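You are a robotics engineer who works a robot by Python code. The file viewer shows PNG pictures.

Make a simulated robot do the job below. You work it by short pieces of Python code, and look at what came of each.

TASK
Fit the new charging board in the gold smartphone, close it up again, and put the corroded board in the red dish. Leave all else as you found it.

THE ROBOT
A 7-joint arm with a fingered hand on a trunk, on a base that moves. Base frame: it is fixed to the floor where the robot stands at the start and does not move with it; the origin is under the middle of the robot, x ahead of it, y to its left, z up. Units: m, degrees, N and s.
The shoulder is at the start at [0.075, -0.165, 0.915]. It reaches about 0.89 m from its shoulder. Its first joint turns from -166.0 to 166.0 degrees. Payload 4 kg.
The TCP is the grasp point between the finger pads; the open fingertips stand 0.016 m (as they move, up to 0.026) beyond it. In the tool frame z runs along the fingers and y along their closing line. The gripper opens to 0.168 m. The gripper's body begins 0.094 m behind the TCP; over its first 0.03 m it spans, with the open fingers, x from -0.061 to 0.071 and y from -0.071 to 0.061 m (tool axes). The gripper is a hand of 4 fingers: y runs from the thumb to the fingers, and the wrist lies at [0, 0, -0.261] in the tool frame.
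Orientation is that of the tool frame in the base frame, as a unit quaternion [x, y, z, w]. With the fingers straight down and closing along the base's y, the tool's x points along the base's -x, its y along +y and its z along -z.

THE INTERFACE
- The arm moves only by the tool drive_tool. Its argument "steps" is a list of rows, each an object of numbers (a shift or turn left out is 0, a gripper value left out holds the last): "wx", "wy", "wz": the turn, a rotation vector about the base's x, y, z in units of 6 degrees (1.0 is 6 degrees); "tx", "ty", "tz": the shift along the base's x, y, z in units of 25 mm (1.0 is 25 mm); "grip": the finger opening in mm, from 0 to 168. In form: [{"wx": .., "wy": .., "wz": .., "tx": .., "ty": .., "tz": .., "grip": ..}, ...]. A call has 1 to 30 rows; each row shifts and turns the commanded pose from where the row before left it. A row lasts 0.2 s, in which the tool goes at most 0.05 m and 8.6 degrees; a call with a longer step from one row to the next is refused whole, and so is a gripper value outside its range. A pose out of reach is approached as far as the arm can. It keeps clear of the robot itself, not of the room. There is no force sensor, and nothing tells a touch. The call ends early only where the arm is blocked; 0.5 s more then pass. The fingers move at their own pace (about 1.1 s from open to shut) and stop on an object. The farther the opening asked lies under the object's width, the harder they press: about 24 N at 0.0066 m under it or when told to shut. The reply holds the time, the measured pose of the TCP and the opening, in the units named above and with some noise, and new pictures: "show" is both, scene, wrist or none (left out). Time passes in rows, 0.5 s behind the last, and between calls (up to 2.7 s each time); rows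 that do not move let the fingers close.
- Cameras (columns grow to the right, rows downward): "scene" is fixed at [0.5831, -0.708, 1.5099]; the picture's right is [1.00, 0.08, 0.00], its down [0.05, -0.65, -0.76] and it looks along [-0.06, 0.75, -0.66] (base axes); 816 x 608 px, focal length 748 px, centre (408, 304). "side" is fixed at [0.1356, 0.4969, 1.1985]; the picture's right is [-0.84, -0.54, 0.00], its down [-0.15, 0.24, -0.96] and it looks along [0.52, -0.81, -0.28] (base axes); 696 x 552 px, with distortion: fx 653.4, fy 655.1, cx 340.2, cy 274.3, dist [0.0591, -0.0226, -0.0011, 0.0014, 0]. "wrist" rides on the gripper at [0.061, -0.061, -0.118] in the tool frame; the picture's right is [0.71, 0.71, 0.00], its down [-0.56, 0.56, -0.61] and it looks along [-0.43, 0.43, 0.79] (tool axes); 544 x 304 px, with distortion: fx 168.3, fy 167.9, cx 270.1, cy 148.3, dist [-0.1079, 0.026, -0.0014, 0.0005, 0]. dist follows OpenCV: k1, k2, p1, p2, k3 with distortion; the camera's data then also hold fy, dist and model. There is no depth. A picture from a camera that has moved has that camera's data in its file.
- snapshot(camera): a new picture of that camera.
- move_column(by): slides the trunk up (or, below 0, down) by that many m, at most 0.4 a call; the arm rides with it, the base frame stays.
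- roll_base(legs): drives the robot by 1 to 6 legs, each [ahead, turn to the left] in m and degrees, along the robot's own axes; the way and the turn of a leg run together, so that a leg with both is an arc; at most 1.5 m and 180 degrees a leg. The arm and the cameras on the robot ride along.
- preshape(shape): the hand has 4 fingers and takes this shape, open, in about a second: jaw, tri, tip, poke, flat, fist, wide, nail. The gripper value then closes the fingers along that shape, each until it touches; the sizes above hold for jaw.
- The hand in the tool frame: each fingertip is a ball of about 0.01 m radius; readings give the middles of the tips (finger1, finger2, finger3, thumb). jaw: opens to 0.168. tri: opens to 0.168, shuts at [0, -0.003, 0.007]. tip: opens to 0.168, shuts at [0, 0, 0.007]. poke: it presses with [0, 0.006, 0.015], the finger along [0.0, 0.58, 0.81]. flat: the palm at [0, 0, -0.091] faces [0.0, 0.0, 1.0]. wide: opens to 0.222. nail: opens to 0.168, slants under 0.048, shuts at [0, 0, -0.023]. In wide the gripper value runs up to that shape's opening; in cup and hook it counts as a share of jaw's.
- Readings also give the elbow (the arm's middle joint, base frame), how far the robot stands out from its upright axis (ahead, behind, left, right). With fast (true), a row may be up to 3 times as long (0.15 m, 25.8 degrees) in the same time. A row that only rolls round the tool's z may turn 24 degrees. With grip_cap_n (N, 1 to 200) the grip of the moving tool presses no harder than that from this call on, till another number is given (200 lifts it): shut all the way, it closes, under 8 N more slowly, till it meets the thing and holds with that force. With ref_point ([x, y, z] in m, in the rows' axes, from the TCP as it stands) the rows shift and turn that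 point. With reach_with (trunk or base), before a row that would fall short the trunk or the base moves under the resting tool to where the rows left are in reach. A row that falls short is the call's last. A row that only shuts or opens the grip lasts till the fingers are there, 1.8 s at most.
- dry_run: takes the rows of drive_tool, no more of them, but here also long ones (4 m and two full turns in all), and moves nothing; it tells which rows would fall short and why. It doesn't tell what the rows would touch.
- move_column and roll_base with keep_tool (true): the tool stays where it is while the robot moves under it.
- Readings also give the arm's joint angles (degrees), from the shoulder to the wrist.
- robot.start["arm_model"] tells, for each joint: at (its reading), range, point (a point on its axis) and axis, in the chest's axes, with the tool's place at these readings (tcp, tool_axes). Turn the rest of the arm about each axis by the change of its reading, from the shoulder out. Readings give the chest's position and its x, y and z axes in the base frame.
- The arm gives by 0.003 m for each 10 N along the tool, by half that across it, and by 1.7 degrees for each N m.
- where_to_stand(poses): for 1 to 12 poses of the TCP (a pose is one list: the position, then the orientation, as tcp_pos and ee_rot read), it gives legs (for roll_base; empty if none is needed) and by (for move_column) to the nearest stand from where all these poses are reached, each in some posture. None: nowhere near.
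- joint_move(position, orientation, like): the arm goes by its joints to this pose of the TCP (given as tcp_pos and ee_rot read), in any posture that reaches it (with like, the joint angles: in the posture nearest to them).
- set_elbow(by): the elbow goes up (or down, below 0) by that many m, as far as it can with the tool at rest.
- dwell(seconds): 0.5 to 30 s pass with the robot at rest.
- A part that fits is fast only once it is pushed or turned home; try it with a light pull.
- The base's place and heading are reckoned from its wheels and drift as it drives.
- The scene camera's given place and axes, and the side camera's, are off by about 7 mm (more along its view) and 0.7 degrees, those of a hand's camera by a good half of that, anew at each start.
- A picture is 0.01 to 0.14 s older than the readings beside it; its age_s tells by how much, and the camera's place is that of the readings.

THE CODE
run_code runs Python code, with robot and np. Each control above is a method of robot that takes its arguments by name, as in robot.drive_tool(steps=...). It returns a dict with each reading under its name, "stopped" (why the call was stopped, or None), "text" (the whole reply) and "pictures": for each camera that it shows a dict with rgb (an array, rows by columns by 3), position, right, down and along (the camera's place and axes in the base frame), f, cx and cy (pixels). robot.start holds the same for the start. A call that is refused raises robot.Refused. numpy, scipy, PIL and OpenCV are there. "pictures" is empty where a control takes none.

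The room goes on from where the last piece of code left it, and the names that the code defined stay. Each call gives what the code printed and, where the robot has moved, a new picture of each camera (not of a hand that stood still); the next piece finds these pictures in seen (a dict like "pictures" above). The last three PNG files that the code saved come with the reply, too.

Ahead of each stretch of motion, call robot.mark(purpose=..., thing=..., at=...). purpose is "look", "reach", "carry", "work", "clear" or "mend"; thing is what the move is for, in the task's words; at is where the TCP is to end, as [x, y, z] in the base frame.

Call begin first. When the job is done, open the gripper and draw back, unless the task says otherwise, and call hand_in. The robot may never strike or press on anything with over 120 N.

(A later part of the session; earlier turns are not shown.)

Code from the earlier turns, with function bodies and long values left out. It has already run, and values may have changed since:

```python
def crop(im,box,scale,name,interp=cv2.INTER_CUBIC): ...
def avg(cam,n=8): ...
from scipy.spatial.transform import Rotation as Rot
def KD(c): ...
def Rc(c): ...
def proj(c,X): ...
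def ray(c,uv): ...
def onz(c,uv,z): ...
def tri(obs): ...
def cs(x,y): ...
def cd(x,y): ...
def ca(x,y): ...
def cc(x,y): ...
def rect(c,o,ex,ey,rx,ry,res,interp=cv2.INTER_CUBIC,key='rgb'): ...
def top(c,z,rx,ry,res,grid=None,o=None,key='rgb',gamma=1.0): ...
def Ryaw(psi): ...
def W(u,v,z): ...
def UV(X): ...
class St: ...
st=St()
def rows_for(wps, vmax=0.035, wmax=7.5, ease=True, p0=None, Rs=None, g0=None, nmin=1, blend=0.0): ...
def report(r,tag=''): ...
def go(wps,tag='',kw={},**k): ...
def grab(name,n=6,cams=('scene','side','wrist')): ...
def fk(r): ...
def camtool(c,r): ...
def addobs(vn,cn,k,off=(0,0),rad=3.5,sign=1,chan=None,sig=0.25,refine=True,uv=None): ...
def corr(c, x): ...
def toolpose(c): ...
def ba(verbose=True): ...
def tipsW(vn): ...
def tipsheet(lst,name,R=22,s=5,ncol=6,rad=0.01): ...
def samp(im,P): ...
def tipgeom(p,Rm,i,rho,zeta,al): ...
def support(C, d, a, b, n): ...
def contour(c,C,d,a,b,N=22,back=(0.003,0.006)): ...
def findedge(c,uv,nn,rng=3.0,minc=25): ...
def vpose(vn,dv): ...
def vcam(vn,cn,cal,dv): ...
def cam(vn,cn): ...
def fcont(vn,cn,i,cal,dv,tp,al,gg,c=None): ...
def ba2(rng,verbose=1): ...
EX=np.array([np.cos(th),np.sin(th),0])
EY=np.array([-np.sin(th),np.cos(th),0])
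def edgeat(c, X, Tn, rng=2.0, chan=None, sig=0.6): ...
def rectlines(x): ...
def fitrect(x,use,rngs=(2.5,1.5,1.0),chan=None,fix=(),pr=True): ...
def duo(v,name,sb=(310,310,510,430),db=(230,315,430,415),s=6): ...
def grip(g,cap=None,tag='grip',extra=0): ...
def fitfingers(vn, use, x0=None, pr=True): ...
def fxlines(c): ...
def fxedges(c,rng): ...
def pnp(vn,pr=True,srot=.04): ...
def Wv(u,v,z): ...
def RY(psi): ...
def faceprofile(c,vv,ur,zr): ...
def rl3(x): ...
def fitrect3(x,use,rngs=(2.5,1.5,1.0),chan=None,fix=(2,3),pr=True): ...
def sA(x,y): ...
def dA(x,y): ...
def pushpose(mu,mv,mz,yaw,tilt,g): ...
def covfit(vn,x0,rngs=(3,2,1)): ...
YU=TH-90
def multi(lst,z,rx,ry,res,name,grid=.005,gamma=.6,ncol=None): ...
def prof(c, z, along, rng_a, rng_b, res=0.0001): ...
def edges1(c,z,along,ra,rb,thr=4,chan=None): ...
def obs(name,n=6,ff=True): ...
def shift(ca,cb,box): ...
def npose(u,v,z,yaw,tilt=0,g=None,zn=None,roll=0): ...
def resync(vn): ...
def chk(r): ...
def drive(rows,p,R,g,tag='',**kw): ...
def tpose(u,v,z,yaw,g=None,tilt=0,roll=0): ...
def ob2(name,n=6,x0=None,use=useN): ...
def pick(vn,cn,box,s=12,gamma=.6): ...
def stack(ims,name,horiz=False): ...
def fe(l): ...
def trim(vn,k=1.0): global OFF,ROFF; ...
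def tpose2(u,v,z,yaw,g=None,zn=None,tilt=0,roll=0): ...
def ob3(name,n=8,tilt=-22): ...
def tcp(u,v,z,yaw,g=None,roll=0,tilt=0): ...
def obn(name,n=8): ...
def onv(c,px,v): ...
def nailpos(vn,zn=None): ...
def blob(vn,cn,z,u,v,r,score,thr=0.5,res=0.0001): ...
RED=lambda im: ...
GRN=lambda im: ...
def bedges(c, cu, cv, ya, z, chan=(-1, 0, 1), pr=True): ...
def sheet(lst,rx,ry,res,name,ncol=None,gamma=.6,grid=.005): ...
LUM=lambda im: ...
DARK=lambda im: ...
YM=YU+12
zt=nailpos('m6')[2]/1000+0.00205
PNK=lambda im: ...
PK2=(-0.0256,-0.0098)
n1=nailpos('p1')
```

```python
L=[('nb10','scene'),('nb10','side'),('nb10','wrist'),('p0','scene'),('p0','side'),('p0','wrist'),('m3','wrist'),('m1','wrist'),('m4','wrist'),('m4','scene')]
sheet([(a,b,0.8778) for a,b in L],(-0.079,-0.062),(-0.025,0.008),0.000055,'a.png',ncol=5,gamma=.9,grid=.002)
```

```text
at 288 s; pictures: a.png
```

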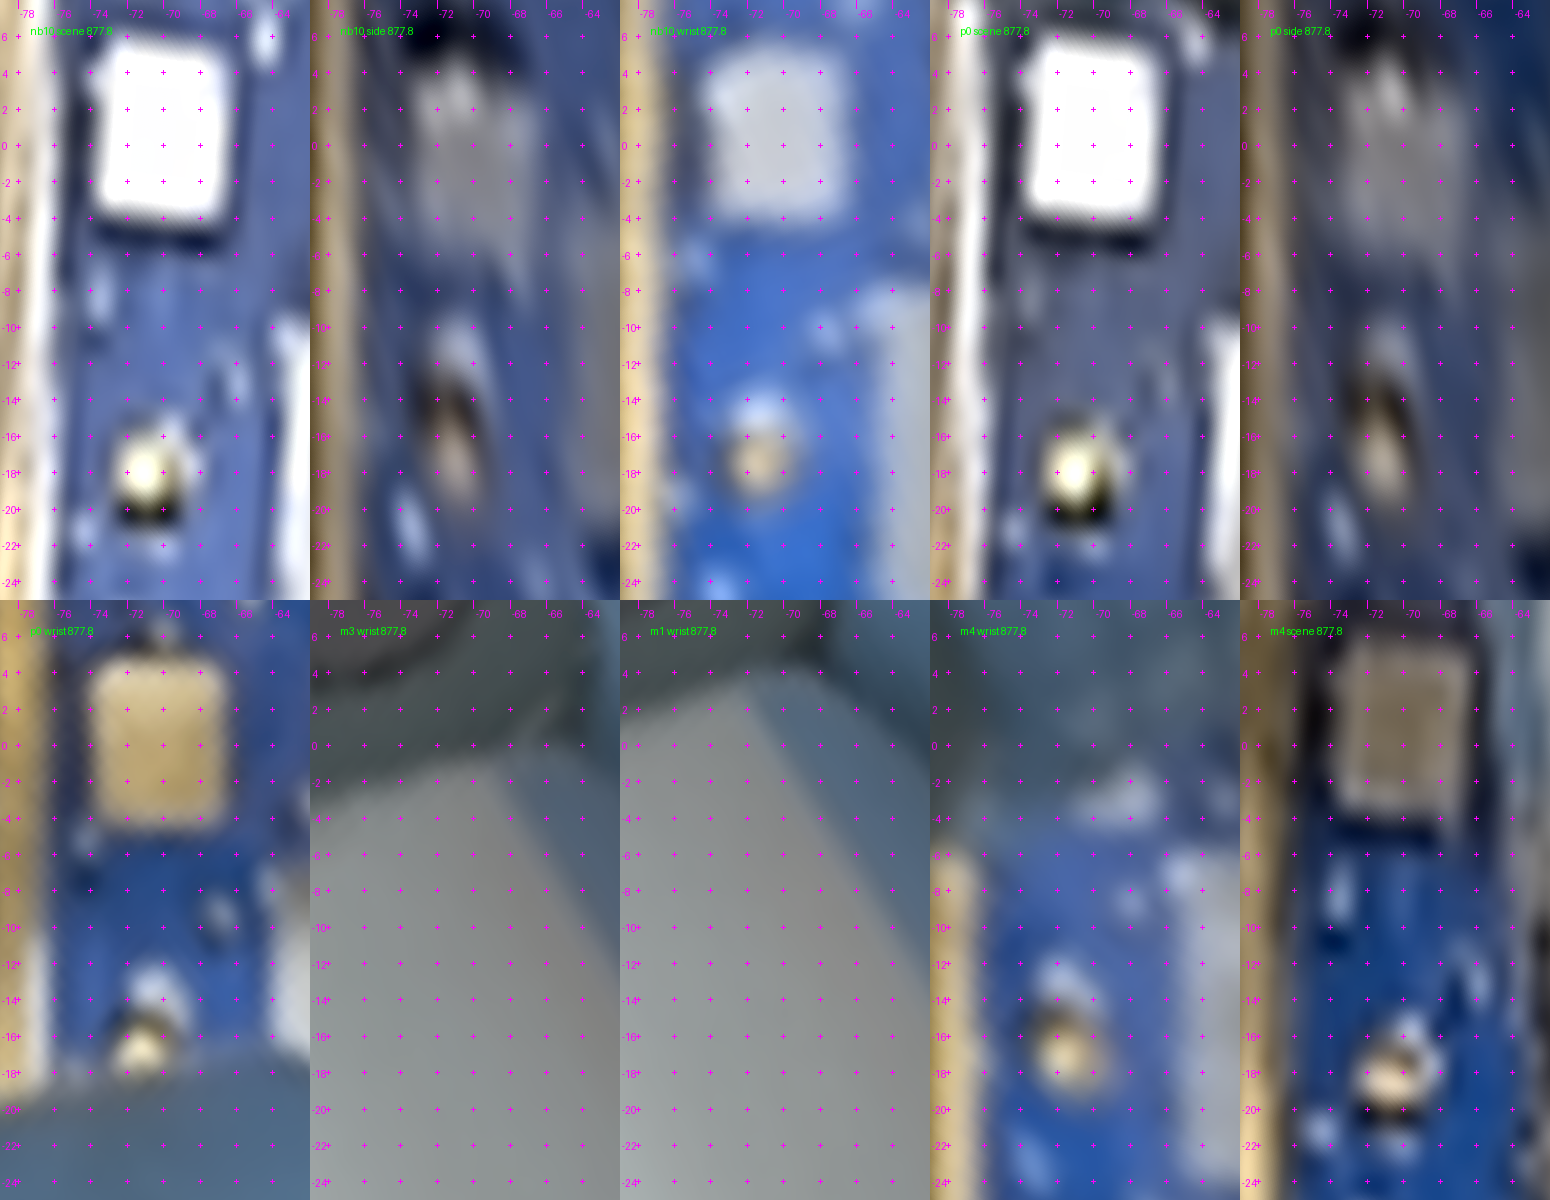

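```python
OFF=EX*0.0001+EY*0.0001+np.array([0,0,0.0018]); ROFF=Rot.from_rotvec(np.radians([0.2,-0.1,0.1]))
PS=(-0.0712,-0.0177)
go([npose(-0.031,-0.011,0.8885,YU),npose(PS[0]+0.004,PS[1]+0.0005,0.8885,YU,0.6),npose(PS[0],PS[1],0.8855,YU,0.6),npose(PS[0],PS[1],0.8803,YU,0.6)],'carry',vmax=0.012)
obn('p4'); print(nailpos('p4'))
zt=nailpos('p4')[2]/1000+0.00215
sheet([('p4',c,zt) for c in ('scene','side','wrist')],(-0.092,-0.046),(-0.04,0.008),0.0001,'a.png',ncol=3)
```

```text
carry t 289.3 stop None uvz [-72.6 -17.2 868.9] err [-1.52  0.28 -1.  ] rot [-0.25  0.27 -0.11] open 0.0001
   tips [[121.6, -1.1, -9.7], [0.6, 9.1, -23.2], [-120.9, 0.0, -9.4], [-0.2, -8.5, -22.5]]
   j [7.3, 18.9, -6.5, 130.5, -0.7, 56.4, -38.5]
p4 n [('+u', 2), ('-u', 22), ('+v', 7), ('-v', 11)] rms 0.16 dv [ 0.   -0.    0.01] [-1.6 -1.  -0.9] sd [0.1  0.1  0.22] 
    TCP [-71.86 -17.81 868.02] -cmd [-0.76 -0.34 -1.88] rot [-0.21  0.18 -0.02]
p4 1 rho 10.5 zeta -20.1 tilt -65.7 n 11 rms 0.30 read [  0.6   9.1 -23.2] C [-61.3 -18.  888.1]
p4 3 rho 11.7 zeta -20.6 tilt -71.7 n 27 rms 0.33 read [ -0.2  -8.5 -22.5] C [-83.6 -18.  888.6]
[-71.84 -17.94 880.22]
at 289 s; pictures: scene, wrist, side, a.png
```

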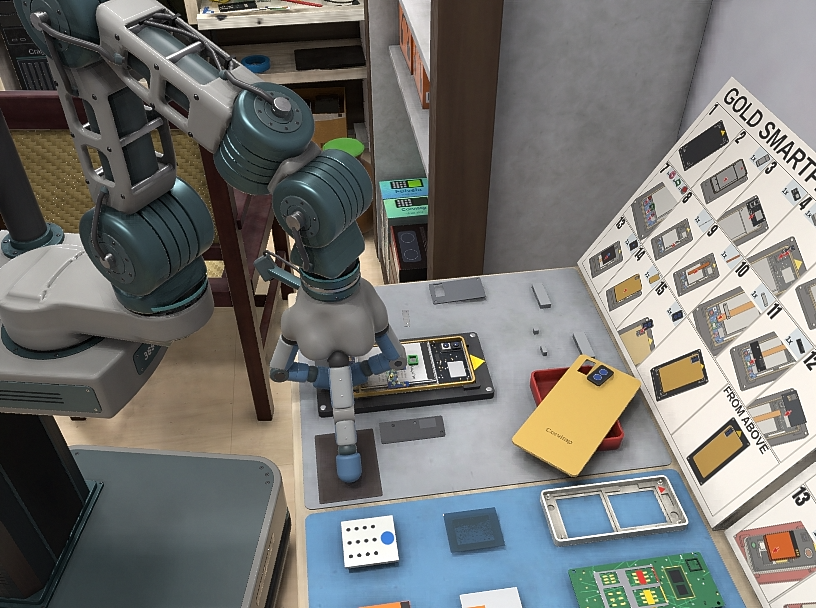

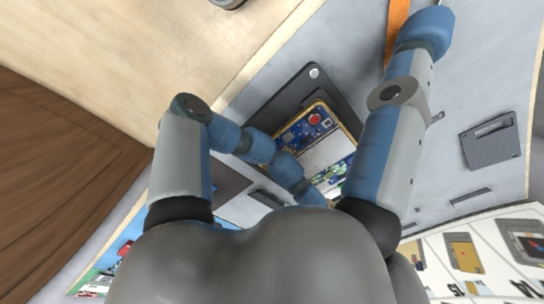

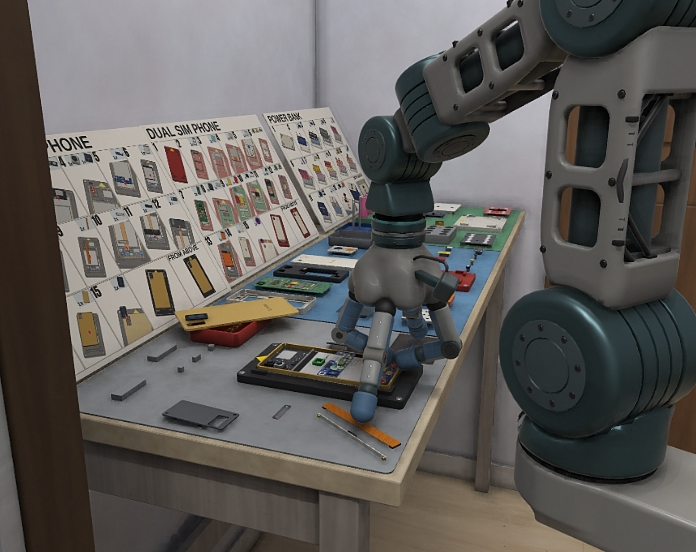

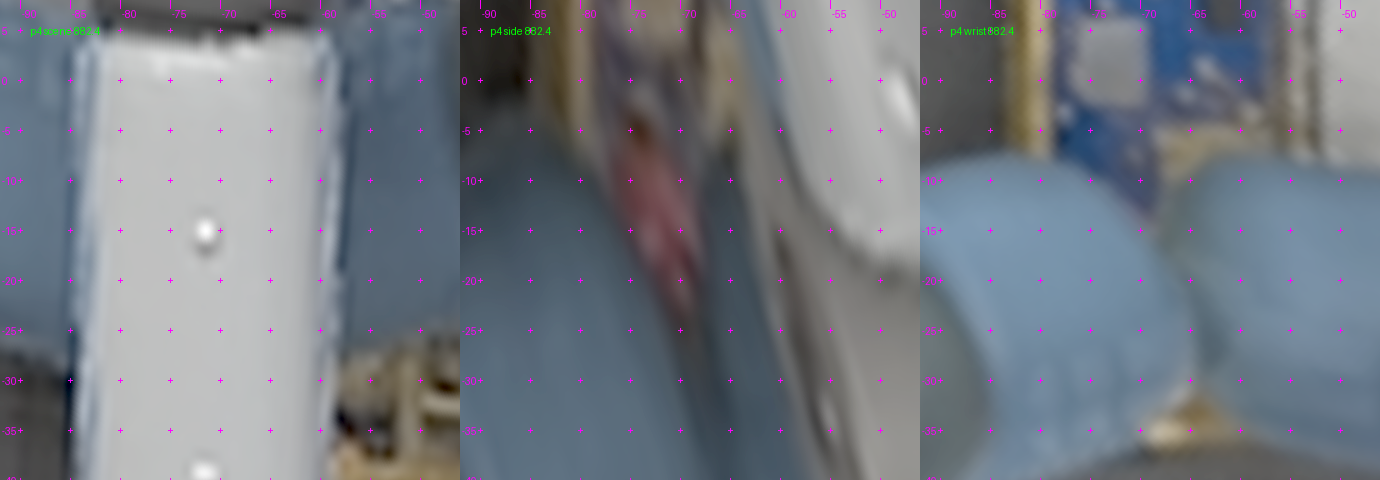

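```python
go([(st.p+np.array([0,0,-0.0008])+EY*0.0002+EX*0.0004,None,None),(st.p+np.array([0,0,-0.0030])+EY*0.0002+EX*0.0004,None,None)],'down',vmax=0.0012)
obn('p5'); print(nailpos('p5'))
zt=nailpos('p5')[2]/1000+0.00215
sheet([('p4','side',nailpos('p4')[2]/1000+0.00215),('p5','side',zt),('p5','wrist',zt)],(-0.092,-0.046),(-0.04,0.008),0.0001,'a.png',ncol=3)
```

```text
down t 290.5 stop None uvz [-70.9 -17.1 865.1] err [-0.15  0.19 -1.8 ] rot [-0.32  0.18 -0.11] open 0.0001
   tips [[121.6, -1.1, -9.7], [0.6, 9.1, -23.2], [-120.9, 0.0, -9.4], [-0.3, -9.0, -23.8]]
   j [7.2, 18.9, -6.1, 130.6, -0.6, 55.8, -38.4]
p5 n [('+u', 2), ('-u', 21), ('+v', 8), ('-v', 13)] rms 0.18 dv [0. 0. 0.] [-0.9 -0.5 -1.6] sd [0.1  0.09 0.21] 
    TCP [-70.75 -17.36 865.51] -cmd [-0.05 -0.08 -1.39] rot [-0.38  0.16  0.01]
p5 1 rho 11.6 zeta -20.9 tilt -73.6 n 14 rms 0.25 read [  0.6   9.1 -23.2] C [-59.1 -17.5 886.4]
p5 3 rho 11.8 zeta -21.0 tilt -67.4 n 20 rms 0.31 read [ -0.3  -9.  -23.8] C [-82.5 -17.5 886.6]
[-70.73 -17.45 877.71]
at 290 s; pictures: scene, wrist, side, a.png
```

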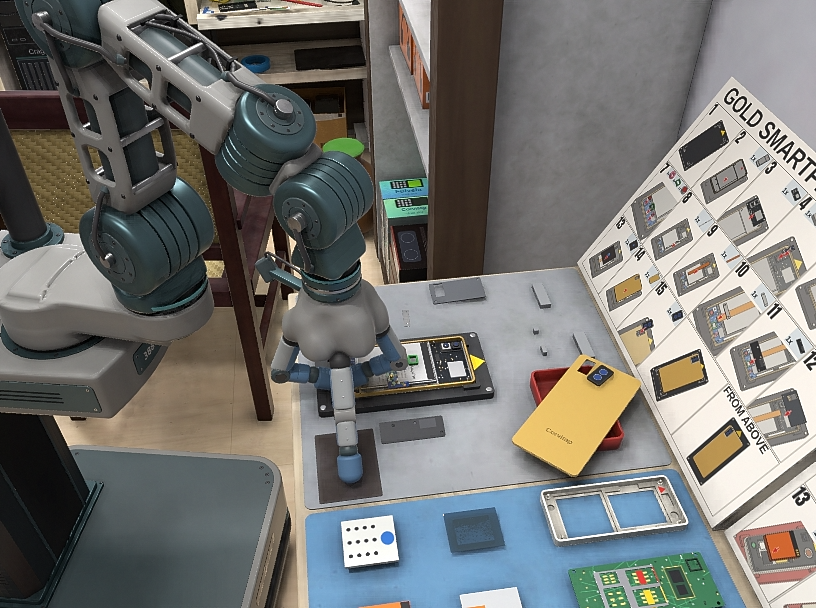

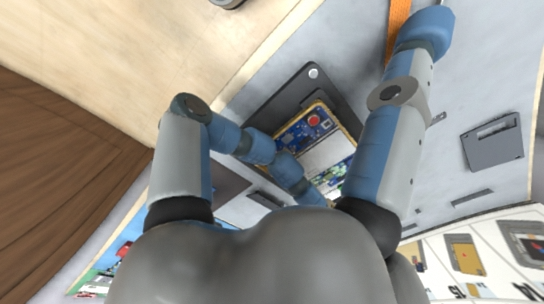

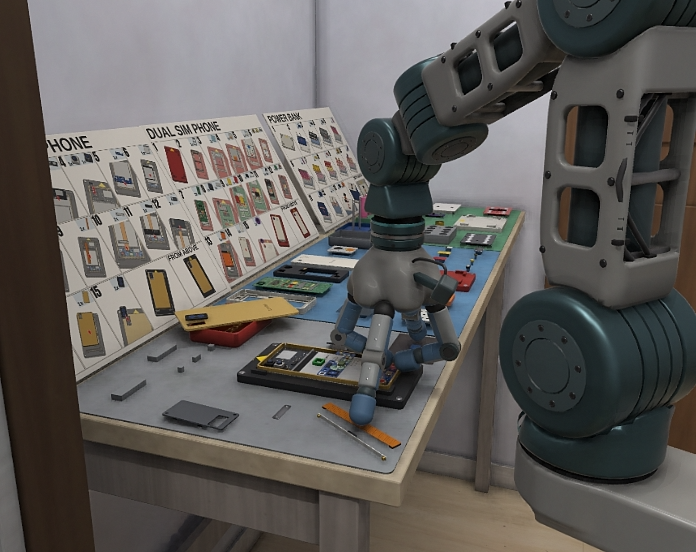

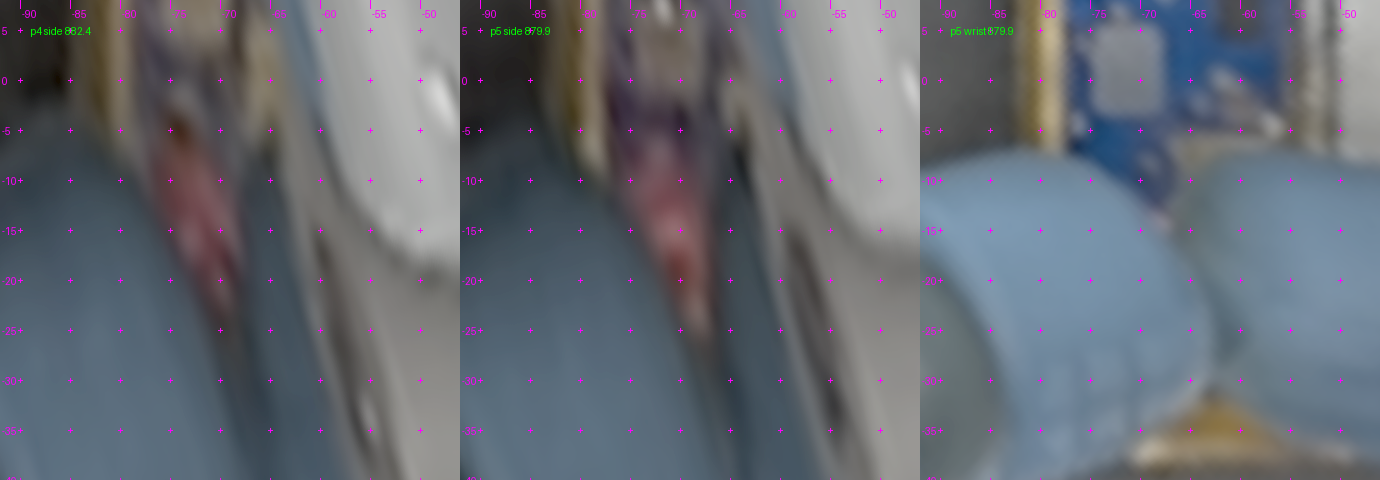

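```python
robot.mark(purpose='clear',thing='pink microphone seal',at=list(map(float,W(-0.071,-0.0177,0.875))))
grip(4.5,3,'open')
GS2=(0.0140,0.0047); YG=YU-3
robot.mark(purpose='reach',thing='green USB seal',at=list(map(float,W(GS2[0],GS2[1],0.869))))
go([(st.p+np.array([0,0,0.008]),None,None),npose(-0.062,-0.015,0.890,YU,0,4.5),npose(GS2[0]-0.005,GS2[1]-0.001,0.891,YG,0,9),npose(GS2[0],GS2[1],0.8875,YG,0,9)],'to green',vmax=0.015)
obn('g0',10); print(nailpos('g0'))
sheet([('g0',c,0.879) for c in ('scene','side','wrist')],(-0.088,-0.046),(-0.03,0.042),0.0001,'a.png',ncol=3)
sheet([('g0',c,0.8826) for c in ('side','wrist')]+[('p3','wrist',0.8826),('p5','scene',0.8826),('nb10','wrist',0.8826),('m3','wrist',0.8826),('nb0','side',0.8826),('nb0','scene',0.8826)],(0.002,0.027),(-0.008,0.018),0.000065,'b.png',ncol=4,grid=.002,gamma=.8)
```

```text
open t 291.2 stop None uvz [-70.6 -17.2 864.6] err [ 0.14  0.12 -2.3 ] rot [-0.32  0.18 -0.11] open 0.0049
   tips [[121.6, -1.1, -9.7], [0.0, 12.2, -23.2], [-120.9, 0.0, -9.4], [-0.6, -10.6, -23.8]]
   j [7.2, 18.8, -6.0, 130.6, -0.6, 55.8, -38.4]
to green t 293.4 stop None uvz [ 14.2   3.5 875.7] err [ 0.11 -1.27 -1.4 ] rot [-0.01 -0.21  0.11] open 0.0076
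   tips [[123.9, 0.8, -11.8], [0.0, 14.4, -23.4], [-123.9, 0.4, -11.3], [0.5, -13.4, -23.3]]
   j [1.0, 15.5, 5.6, 115.3, -0.5, 59.0, -26.0]
g0 n [('+u', 8), ('-u', 23), ('+v', 15), ('-v', 16)] rms 0.11 dv [0.01 0.01 0.01] [-1.8 -0.6  0.1] sd [0.08 0.1  0.13] 
    TCP [ 13.44   4.35 875.41] -cmd [-0.66 -0.45 -1.69] rot [ 0.04 -0.13  0.  ]
g0 1 rho 16.0 zeta -20.2 tilt -72.6 n 15 rms 0.27 read [  0.   14.4 -23.4] C [ 29.3   3.5 895.7]
g0 3 rho 15.5 zeta -20.2 tilt -69.5 n 61 rms 0.34 read [  0.5 -13.4 -23.3] C [ -2.1   5.1 895.6]
[ 13.38   4.31 887.61]
at 293 s; pictures: scene, wrist, side, a.png, b.png
```

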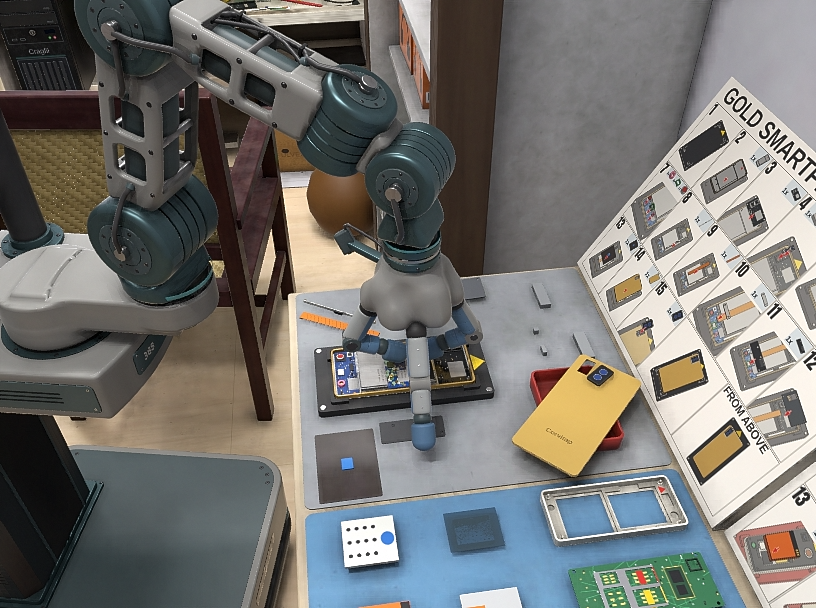

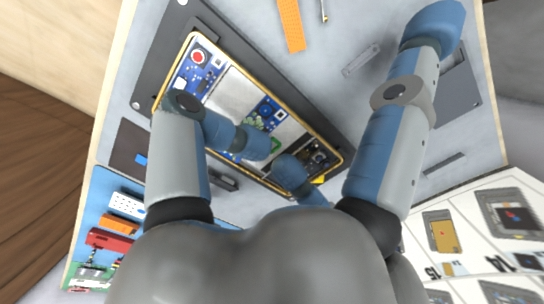

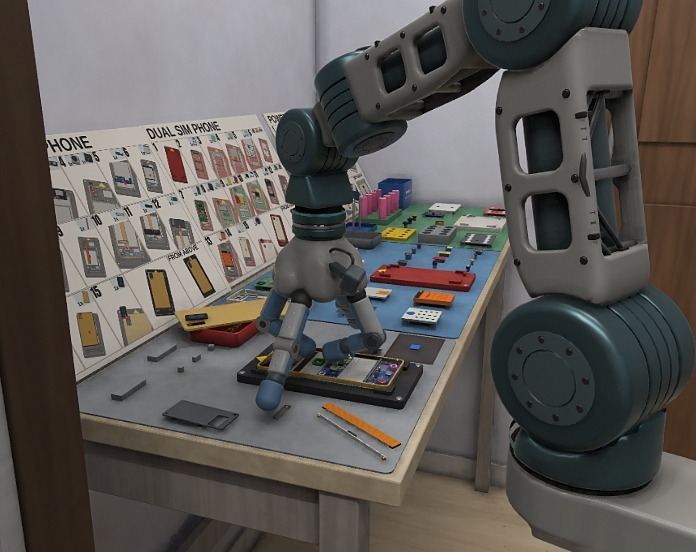

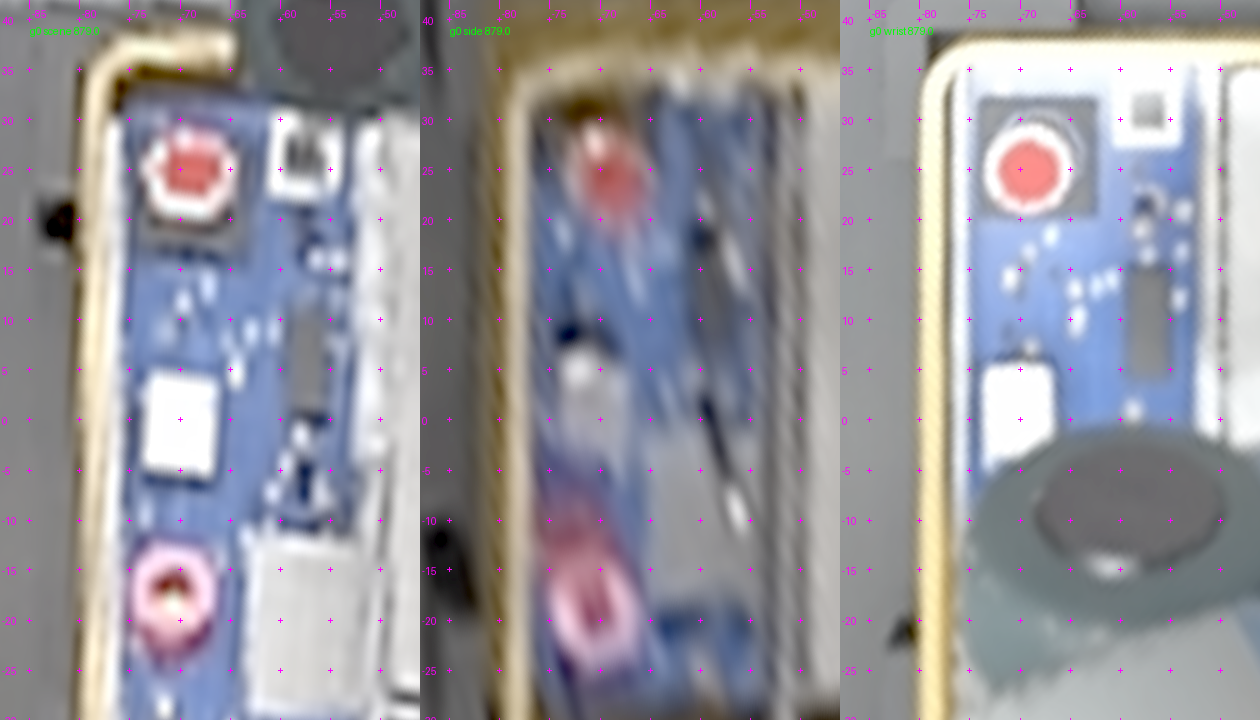

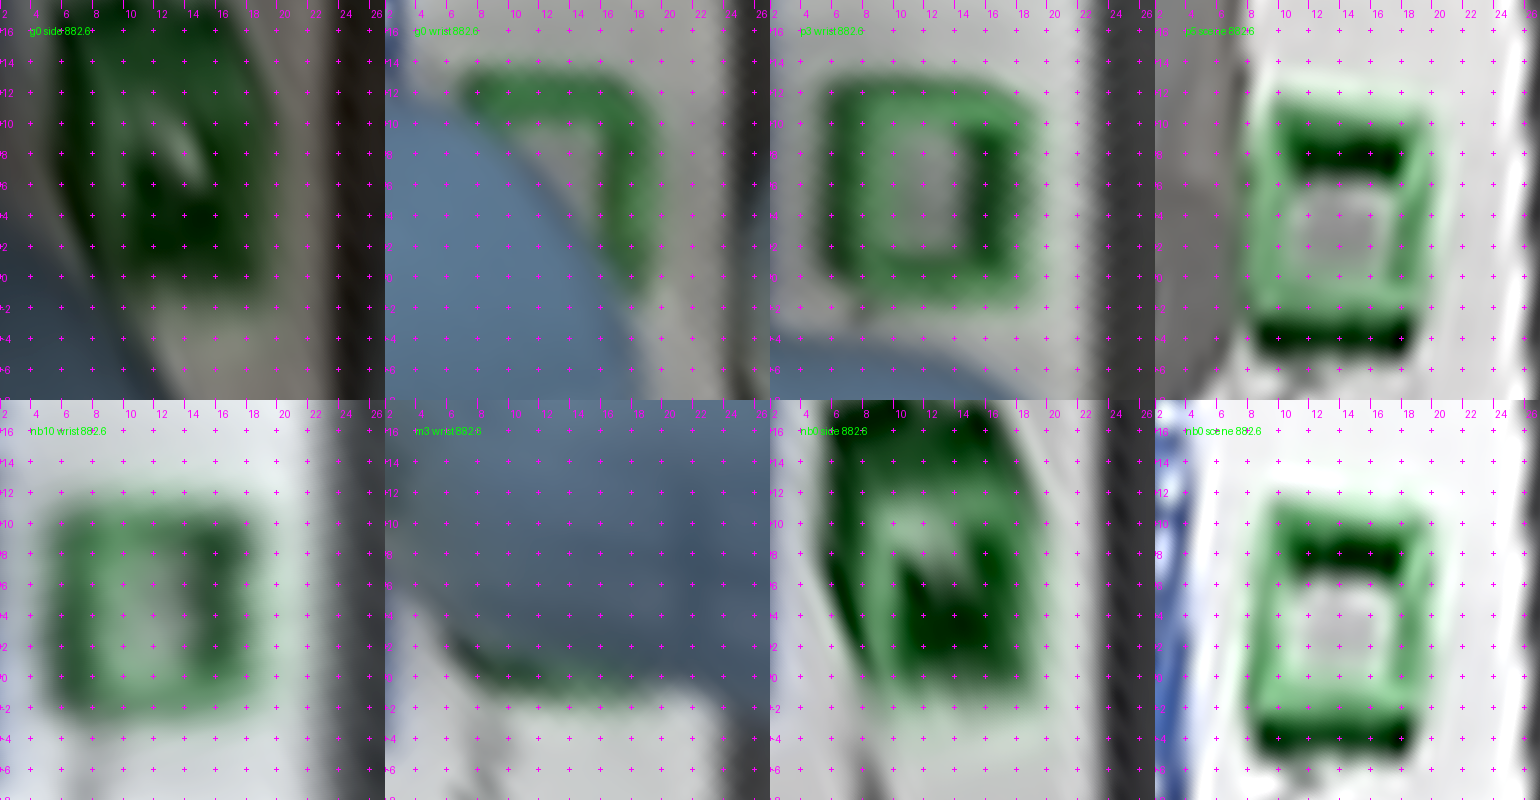

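```python
trim('g0'); GS2=(0.0138,0.0082); YG=YU-2.5
go([npose(GS2[0],GS2[1],0.885,YG),npose(GS2[0],GS2[1],0.8803,YG)],'down',vmax=0.003)
obn('g1',4); n1=nailpos('g1'); print(n1)
if abs(n1[0]-13.8)<0.9 and abs(n1[1]-8.2)<0.8 and 879.9<n1[2]<881.2:
    grip(0,1.4,'pinch',extra=2)
    obn('g2',6); print(nailpos('g2'))
    robot.mark(purpose='carry',thing='green USB seal',at=list(map(float,W(-0.0703,0.0039,0.866))))
    go([(st.p+np.array([0,0,0.008]),None,None)],'lift',vmax=0.004)
    obn('g3'); print(nailpos('g3'))
    dz=(nailpos('g3')[2]-nailpos('g2')[2])/1000
    sheet([('g2',c,0.8826) for c in ('side','wrist')]+[('g3',c,0.8826+dz) for c in ('side','wrist')],(-0.004,0.032),(-0.012,0.025),0.00009,'a.png',ncol=4)
```

```text
OFF [0.66 0.45 1.69] [-0.04  0.13 -0.  ]
down t 294.9 stop None uvz [ 14.2   9.  867.8] err [-0.26  0.31 -1.99] rot [-0.31  0.17 -0.45] open 0.0076
   tips [[123.9, 0.8, -11.8], [0.0, 14.4, -23.4], [-123.9, 0.4, -11.3], [0.5, -13.4, -23.3]]
   j [0.3, 15.1, 6.3, 116.0, 0.7, 57.8, -25.8]
g1 n [('+u', 6), ('-u', 25), ('+v', 15), ('-v', 8)] rms 0.15 dv [ 0.02 -0.    0.  ] [-0.8 -0.7 -0.7] sd [0.08 0.1  0.15] 
    TCP [ 13.93   8.8  868.08] -cmd [-0.54  0.14 -1.71] rot [-0.34  0.11 -0.39]
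g1 1 rho 16.3 zeta -20.4 tilt -73.2 n 18 rms 0.28 read [  0.   14.4 -23.4] C [ 30.4   8.1 888.4]
g1 3 rho 15.3 zeta -20.1 tilt -64.5 n 46 rms 0.41 read [  0.5 -13.4 -23.3] C [ -1.3   9.7 888.2]
[ 13.99   8.87 880.28]
pinch t 296.1 stop None uvz [ 14.2   9.  867.9] err [-0.26  0.31 -1.89] rot [-0.31  0.17 -0.45] open 0.0024
   tips [[122.3, 0.1, -9.6], [-0.2, 12.4, -23.0], [-121.6, 0.5, -10.6], [-0.4, -10.6, -23.6]]
   j [0.3, 15.1, 6.3, 116.0, 0.7, 57.8, -25.8]
g2 n [('+u', 6), ('-u', 25), ('+v', 16), ('-v', 11)] rms 0.14 dv [ 0.02 -0.    0.  ] [-0.8 -0.7 -0.7] sd [0.08 0.1  0.15] 
    TCP [ 13.9    8.81 868.19] -cmd [-0.56  0.16 -1.59] rot [-0.34  0.09 -0.39]
g2 1 rho 13.9 zeta -20.1 tilt -58.4 n 13 rms 0.31 read [ -0.2  12.4 -23. ] C [ 27.9   8.2 888.2]
g2 3 rho 12.8 zeta -20.5 tilt -74.1 n 43 rms 0.36 read [ -0.4 -10.6 -23.6] C [  1.3   9.6 888.7]
[ 13.97   8.88 880.39]
lift t 297.4 stop None uvz [ 14.1   8.3 875.7] err [-0.41 -0.37 -2.09] rot [-0.31  0.17 -0.45] open 0.0026
   tips [[122.3, 0.1, -9.6], [-0.2, 12.4, -23.0], [-121.6, 0.5, -10.6], [-0.4, -10.6, -23.6]]
   j [0.4, 15.0, 5.6, 115.1, 0.7, 59.4, -25.8]
g3 n [('+u', 11), ('-u', 25), ('+v', 18), ('-v', 16)] rms 0.19 dv [ 0.02 -0.    0.  ] [-0.4 -0.5  0.3] sd [0.08 0.1  0.14] 
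    TCP [ 14.2    8.81 875.84] -cmd [-0.26  0.16 -1.94] rot [-0.37  0.1  -0.4 ]
g3 1 rho 14.1 zeta -19.9 tilt -78.7 n 12 rms 0.18 read [ -0.2  12.4 -23. ] C [ 28.4   8.2 895.6]
g3 3 rho 12.4 zeta -20.3 tilt -66.1 n 49 rms 0.32 read [ -0.4 -10.6 -23.6] C [  1.9   9.6 896.2]
[ 14.27   8.88 888.04]
at 297 s; pictures: scene, wrist, side, a.png
```

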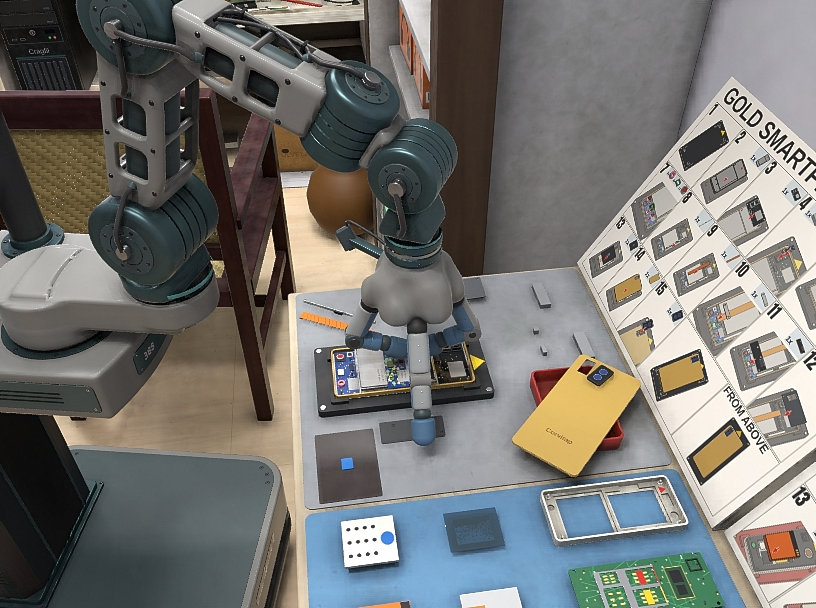

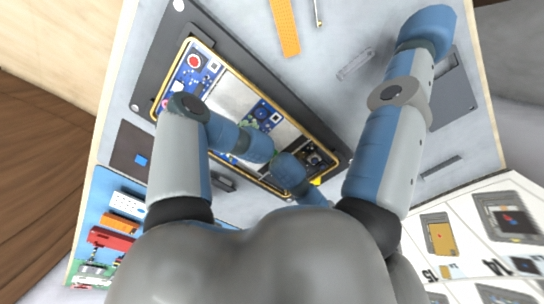

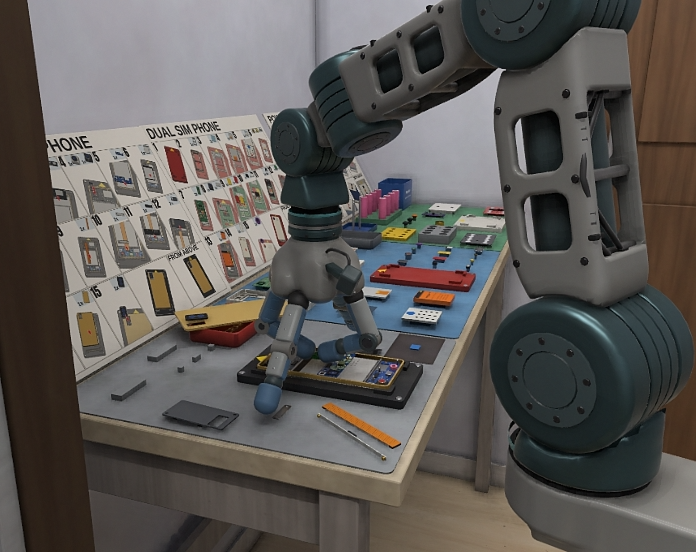

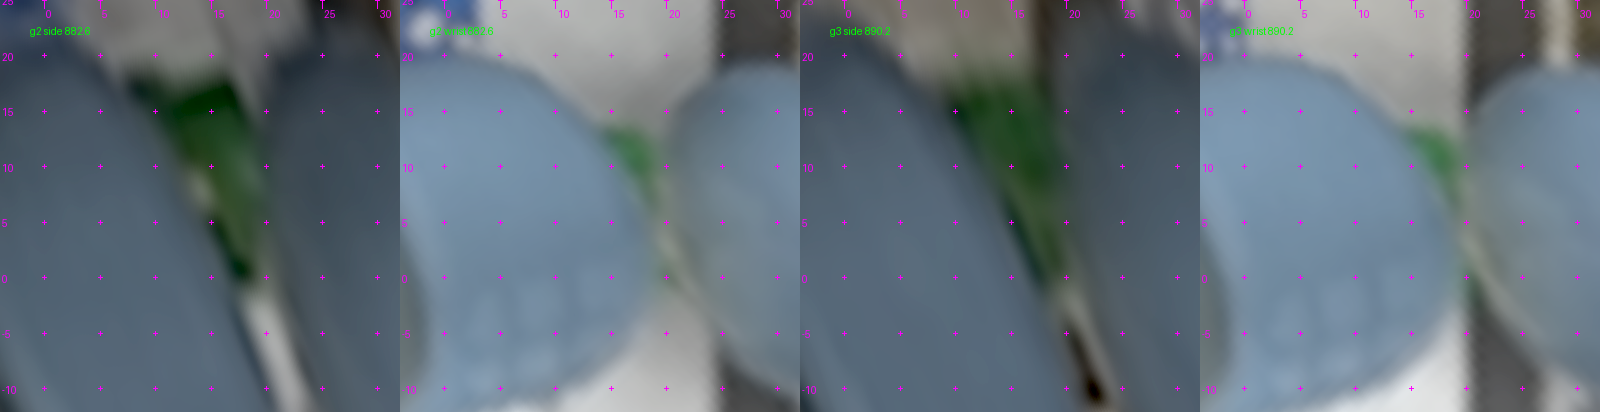

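```python
OFF=EX*0.0004+EY*0.0001+np.array([0,0,0.0018]); ROFF=Rot.from_rotvec(np.radians([0.25,-0.15,0.1]))
GSS=(-0.07095,0.0045); YG2=YU-0.3
go([npose(0.008,0.008,0.8895,YG),npose(GSS[0]+0.004,GSS[1],0.8890,YG2,0.5),npose(GSS[0],GSS[1],0.8855,YG2,0.5),npose(GSS[0],GSS[1],0.8805,YG2,0.5)],'carry',vmax=0.015)
obn('g4'); print(nailpos('g4'))
zt=nailpos('g4')[2]/1000+0.0022
sheet([('g4',c,zt) for c in ('scene','side','wrist')],(-0.090,-0.050),(-0.018,0.022),0.00008,'a.png',ncol=3)
```

```text
carry t 299.4 stop None uvz [-70.4   4.2 869. ] err [ 0.1  -0.55 -1.1 ] rot [ 0.05  0.29 -0.39] open 0.0026
   tips [[122.3, 0.1, -9.6], [-0.2, 12.4, -23.0], [-121.6, 0.5, -10.6], [-0.4, -10.6, -23.6]]
   j [5.3, 18.2, -8.8, 132.7, -0.9, 56.6, -34.9]
g4 n [('+u', 2), ('-u', 15), ('+v', 13), ('-v', 13)] rms 0.15 dv [0.   0.   0.01] [-0.7 -0.7 -0.9] sd [0.11 0.1  0.22] 
    TCP [-70.51   4.87 868.58] -cmd [ 0.03  0.16 -1.52] rot [-0.08  0.27 -0.35]
g4 1 rho 13.8 zeta -19.8 tilt -68.8 n 18 rms 0.25 read [ -0.2  12.4 -23. ] C [-56.7   4.5 888.4]
g4 3 rho 12.6 zeta -20.1 tilt -69.5 n 30 rms 0.34 read [ -0.4 -10.6 -23.6] C [-83.1   4.7 888.7]
[-70.5    4.72 880.78]
at 299 s; pictures: scene, wrist, side, a.png
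```

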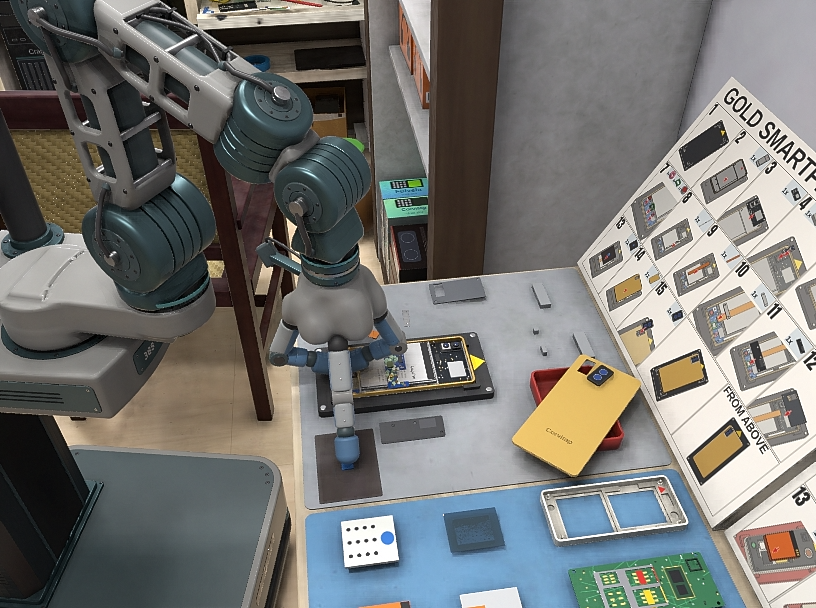

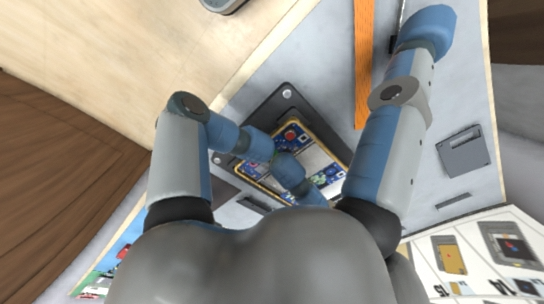

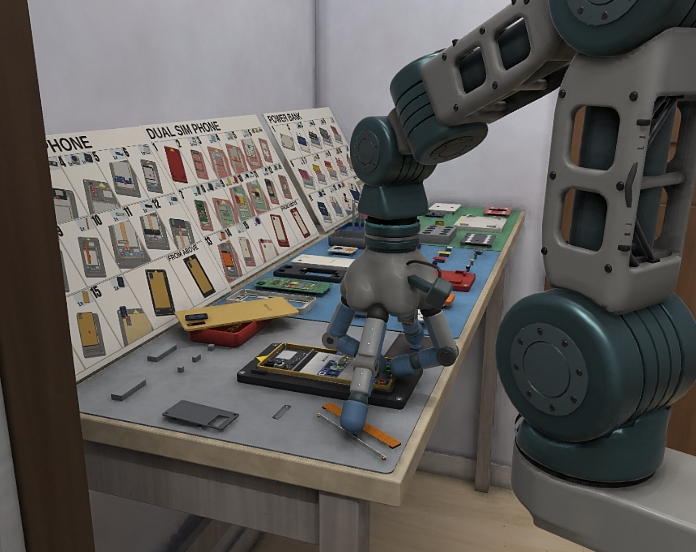

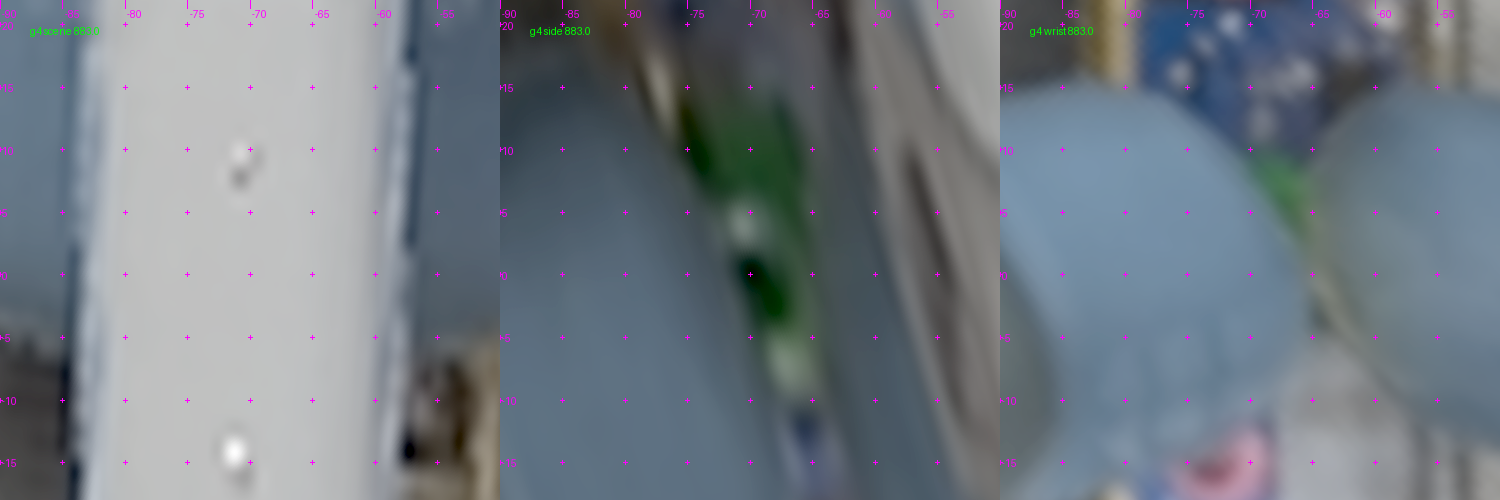

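```python
go([(st.p+np.array([0,0,-0.0012])-EY*0.0003-EX*0.0006,None,None)],'centre',vmax=0.0012)
obn('g5'); n5=nailpos('g5'); print(n5)
if abs(n5[0]+70.95)<0.35 and abs(n5[1]-4.5)<0.4:
    go([(st.p+np.array([0,0,-(n5[2]-877.7)/1000]),None,None)],'down',vmax=0.0012)
    obn('g6'); print(nailpos('g6'))
    sheet([(v,c,nailpos(v)[2]/1000+0.0022) for v in ('g5','g6') for c in ('side','wrist')],(-0.088,-0.052),(-0.018,0.022),0.00009,'a.png',ncol=4)
```

```text
centre t 300.3 stop None uvz [-71.8   5.3 867. ] err [-0.68  0.88 -1.9 ] rot [ 0.05  0.29 -0.39] open 0.0026
   tips [[122.3, 0.1, -9.6], [-0.2, 12.4, -23.0], [-121.6, 0.5, -10.6], [-0.4, -10.6, -23.6]]
   j [5.4, 18.2, -8.8, 132.9, -0.9, 56.4, -35.1]
g5 n [('+u', 2), ('-u', 15), ('+v', 12), ('-v', 12)] rms 0.16 dv [0. 0. 0.] [-0.9 -1.  -1. ] sd [0.12 0.11 0.23] 
    TCP [-71.44   4.13 867.68] -cmd [-0.29 -0.28 -1.22] rot [-0.14  0.32 -0.34]
g5 1 rho 13.7 zeta -19.9 tilt -63.2 n 17 rms 0.30 read [ -0.2  12.4 -23. ] C [-57.7   3.8 887.6]
g5 3 rho 13.3 zeta -20.4 tilt -59.8 n 28 rms 0.36 read [ -0.4 -10.6 -23.6] C [-84.7   4.  888.1]
[-71.41   3.99 879.88]
at 300 s; pictures: scene, wrist, side
```

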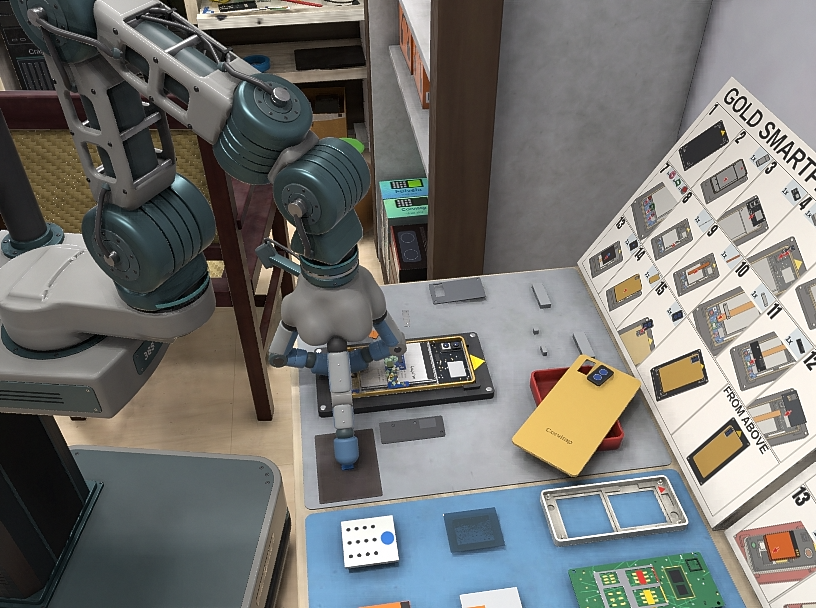

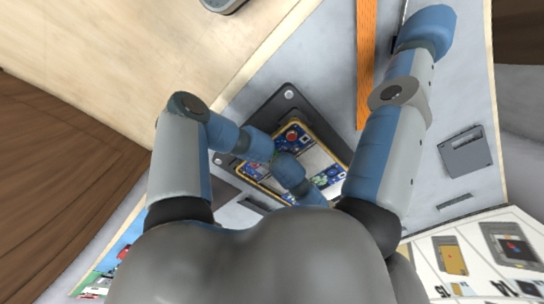

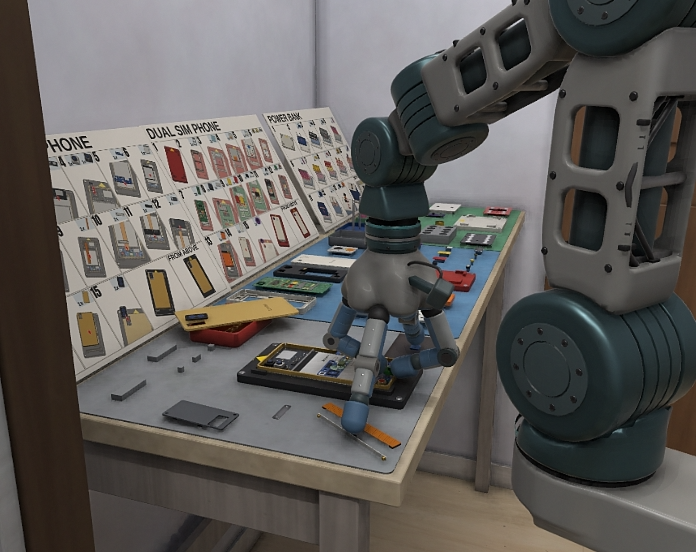

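```python
go([(st.p+np.array([0,0,-0.0003])+EY*0.00035+EX*0.00035,None,None)],'centre',vmax=0.0012)
obn('g5b'); n5=nailpos('g5b'); print(n5)
if abs(n5[0]+70.95)<0.35 and abs(n5[1]-4.5)<0.4:
    go([(st.p+np.array([0,0,-(n5[2]-877.9)/1000]),None,None)],'down',vmax=0.0012)
    obn('g6'); print(nailpos('g6'))
    sheet([(v,c,nailpos(v)[2]/1000+0.0022) for v in ('g5b','g6') for c in ('side','wrist')],(-0.088,-0.052),(-0.018,0.022),0.00009,'a.png',ncol=4)
```

```text
centre t 301.0 stop None uvz [-70.    5.1 867.6] err [ 0.77  0.33 -1.  ] rot [-0.11  0.28 -0.39] open 0.0026
   tips [[122.3, 0.1, -9.6], [-0.2, 12.4, -23.0], [-121.6, 0.5, -10.6], [-0.4, -10.6, -23.6]]
   j [5.3, 18.2, -8.7, 132.9, -0.8, 56.2, -35.0]
g5b n [('+u', 2), ('-u', 15), ('+v', 12), ('-v', 12)] rms 0.15 dv [ 0.  0. -0.] [-1.3 -1.9 -1. ] sd [0.11 0.11 0.23] 
    TCP [-70.7    4.63 866.99] -cmd [ 0.1  -0.13 -1.61] rot [-0.13  0.28 -0.28]
g5b 1 rho 13.5 zeta -20.2 tilt -73.9 n 13 rms 0.30 read [ -0.2  12.4 -23. ] C [-57.2   4.3 887.1]
g5b 3 rho 12.5 zeta -20.3 tilt -70.8 n 33 rms 0.39 read [ -0.4 -10.6 -23.6] C [-83.1   4.5 887.3]
[-70.68   4.49 879.19]
down t 301.8 stop None uvz [-70.8   4.7 865.9] err [-0.05 -0.1  -1.41] rot [-0.11  0.28 -0.39] open 0.0026
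   tips [[122.3, 0.1, -9.6], [-0.2, 12.4, -23.0], [-121.6, 0.5, -10.6], [-0.4, -10.6, -23.6]]
   j [5.3, 18.2, -8.6, 133.0, -0.8, 56.0, -35.0]
g6 n [('+u', 2), ('-u', 14), ('+v', 12), ('-v', 12)] rms 0.15 dv [-0.    0.    0.01] [-0.9 -1.2 -0.6] sd [0.12 0.11 0.22] 
    TCP [-70.85   4.51 866.1 ] -cmd [-0.05 -0.25 -1.21] rot [-0.18  0.29 -0.37]
g6 1 rho 14.1 zeta -19.9 tilt -69.2 n 14 rms 0.14 read [ -0.2  12.4 -23. ] C [-56.7   4.2 885.9]
g6 3 rho 12.9 zeta -20.6 tilt -68.5 n 32 rms 0.37 read [ -0.4 -10.6 -23.6] C [-83.7   4.4 886.7]
[-70.82   4.38 878.3 ]
at 302 s; pictures: scene, wrist, side, a.png
```

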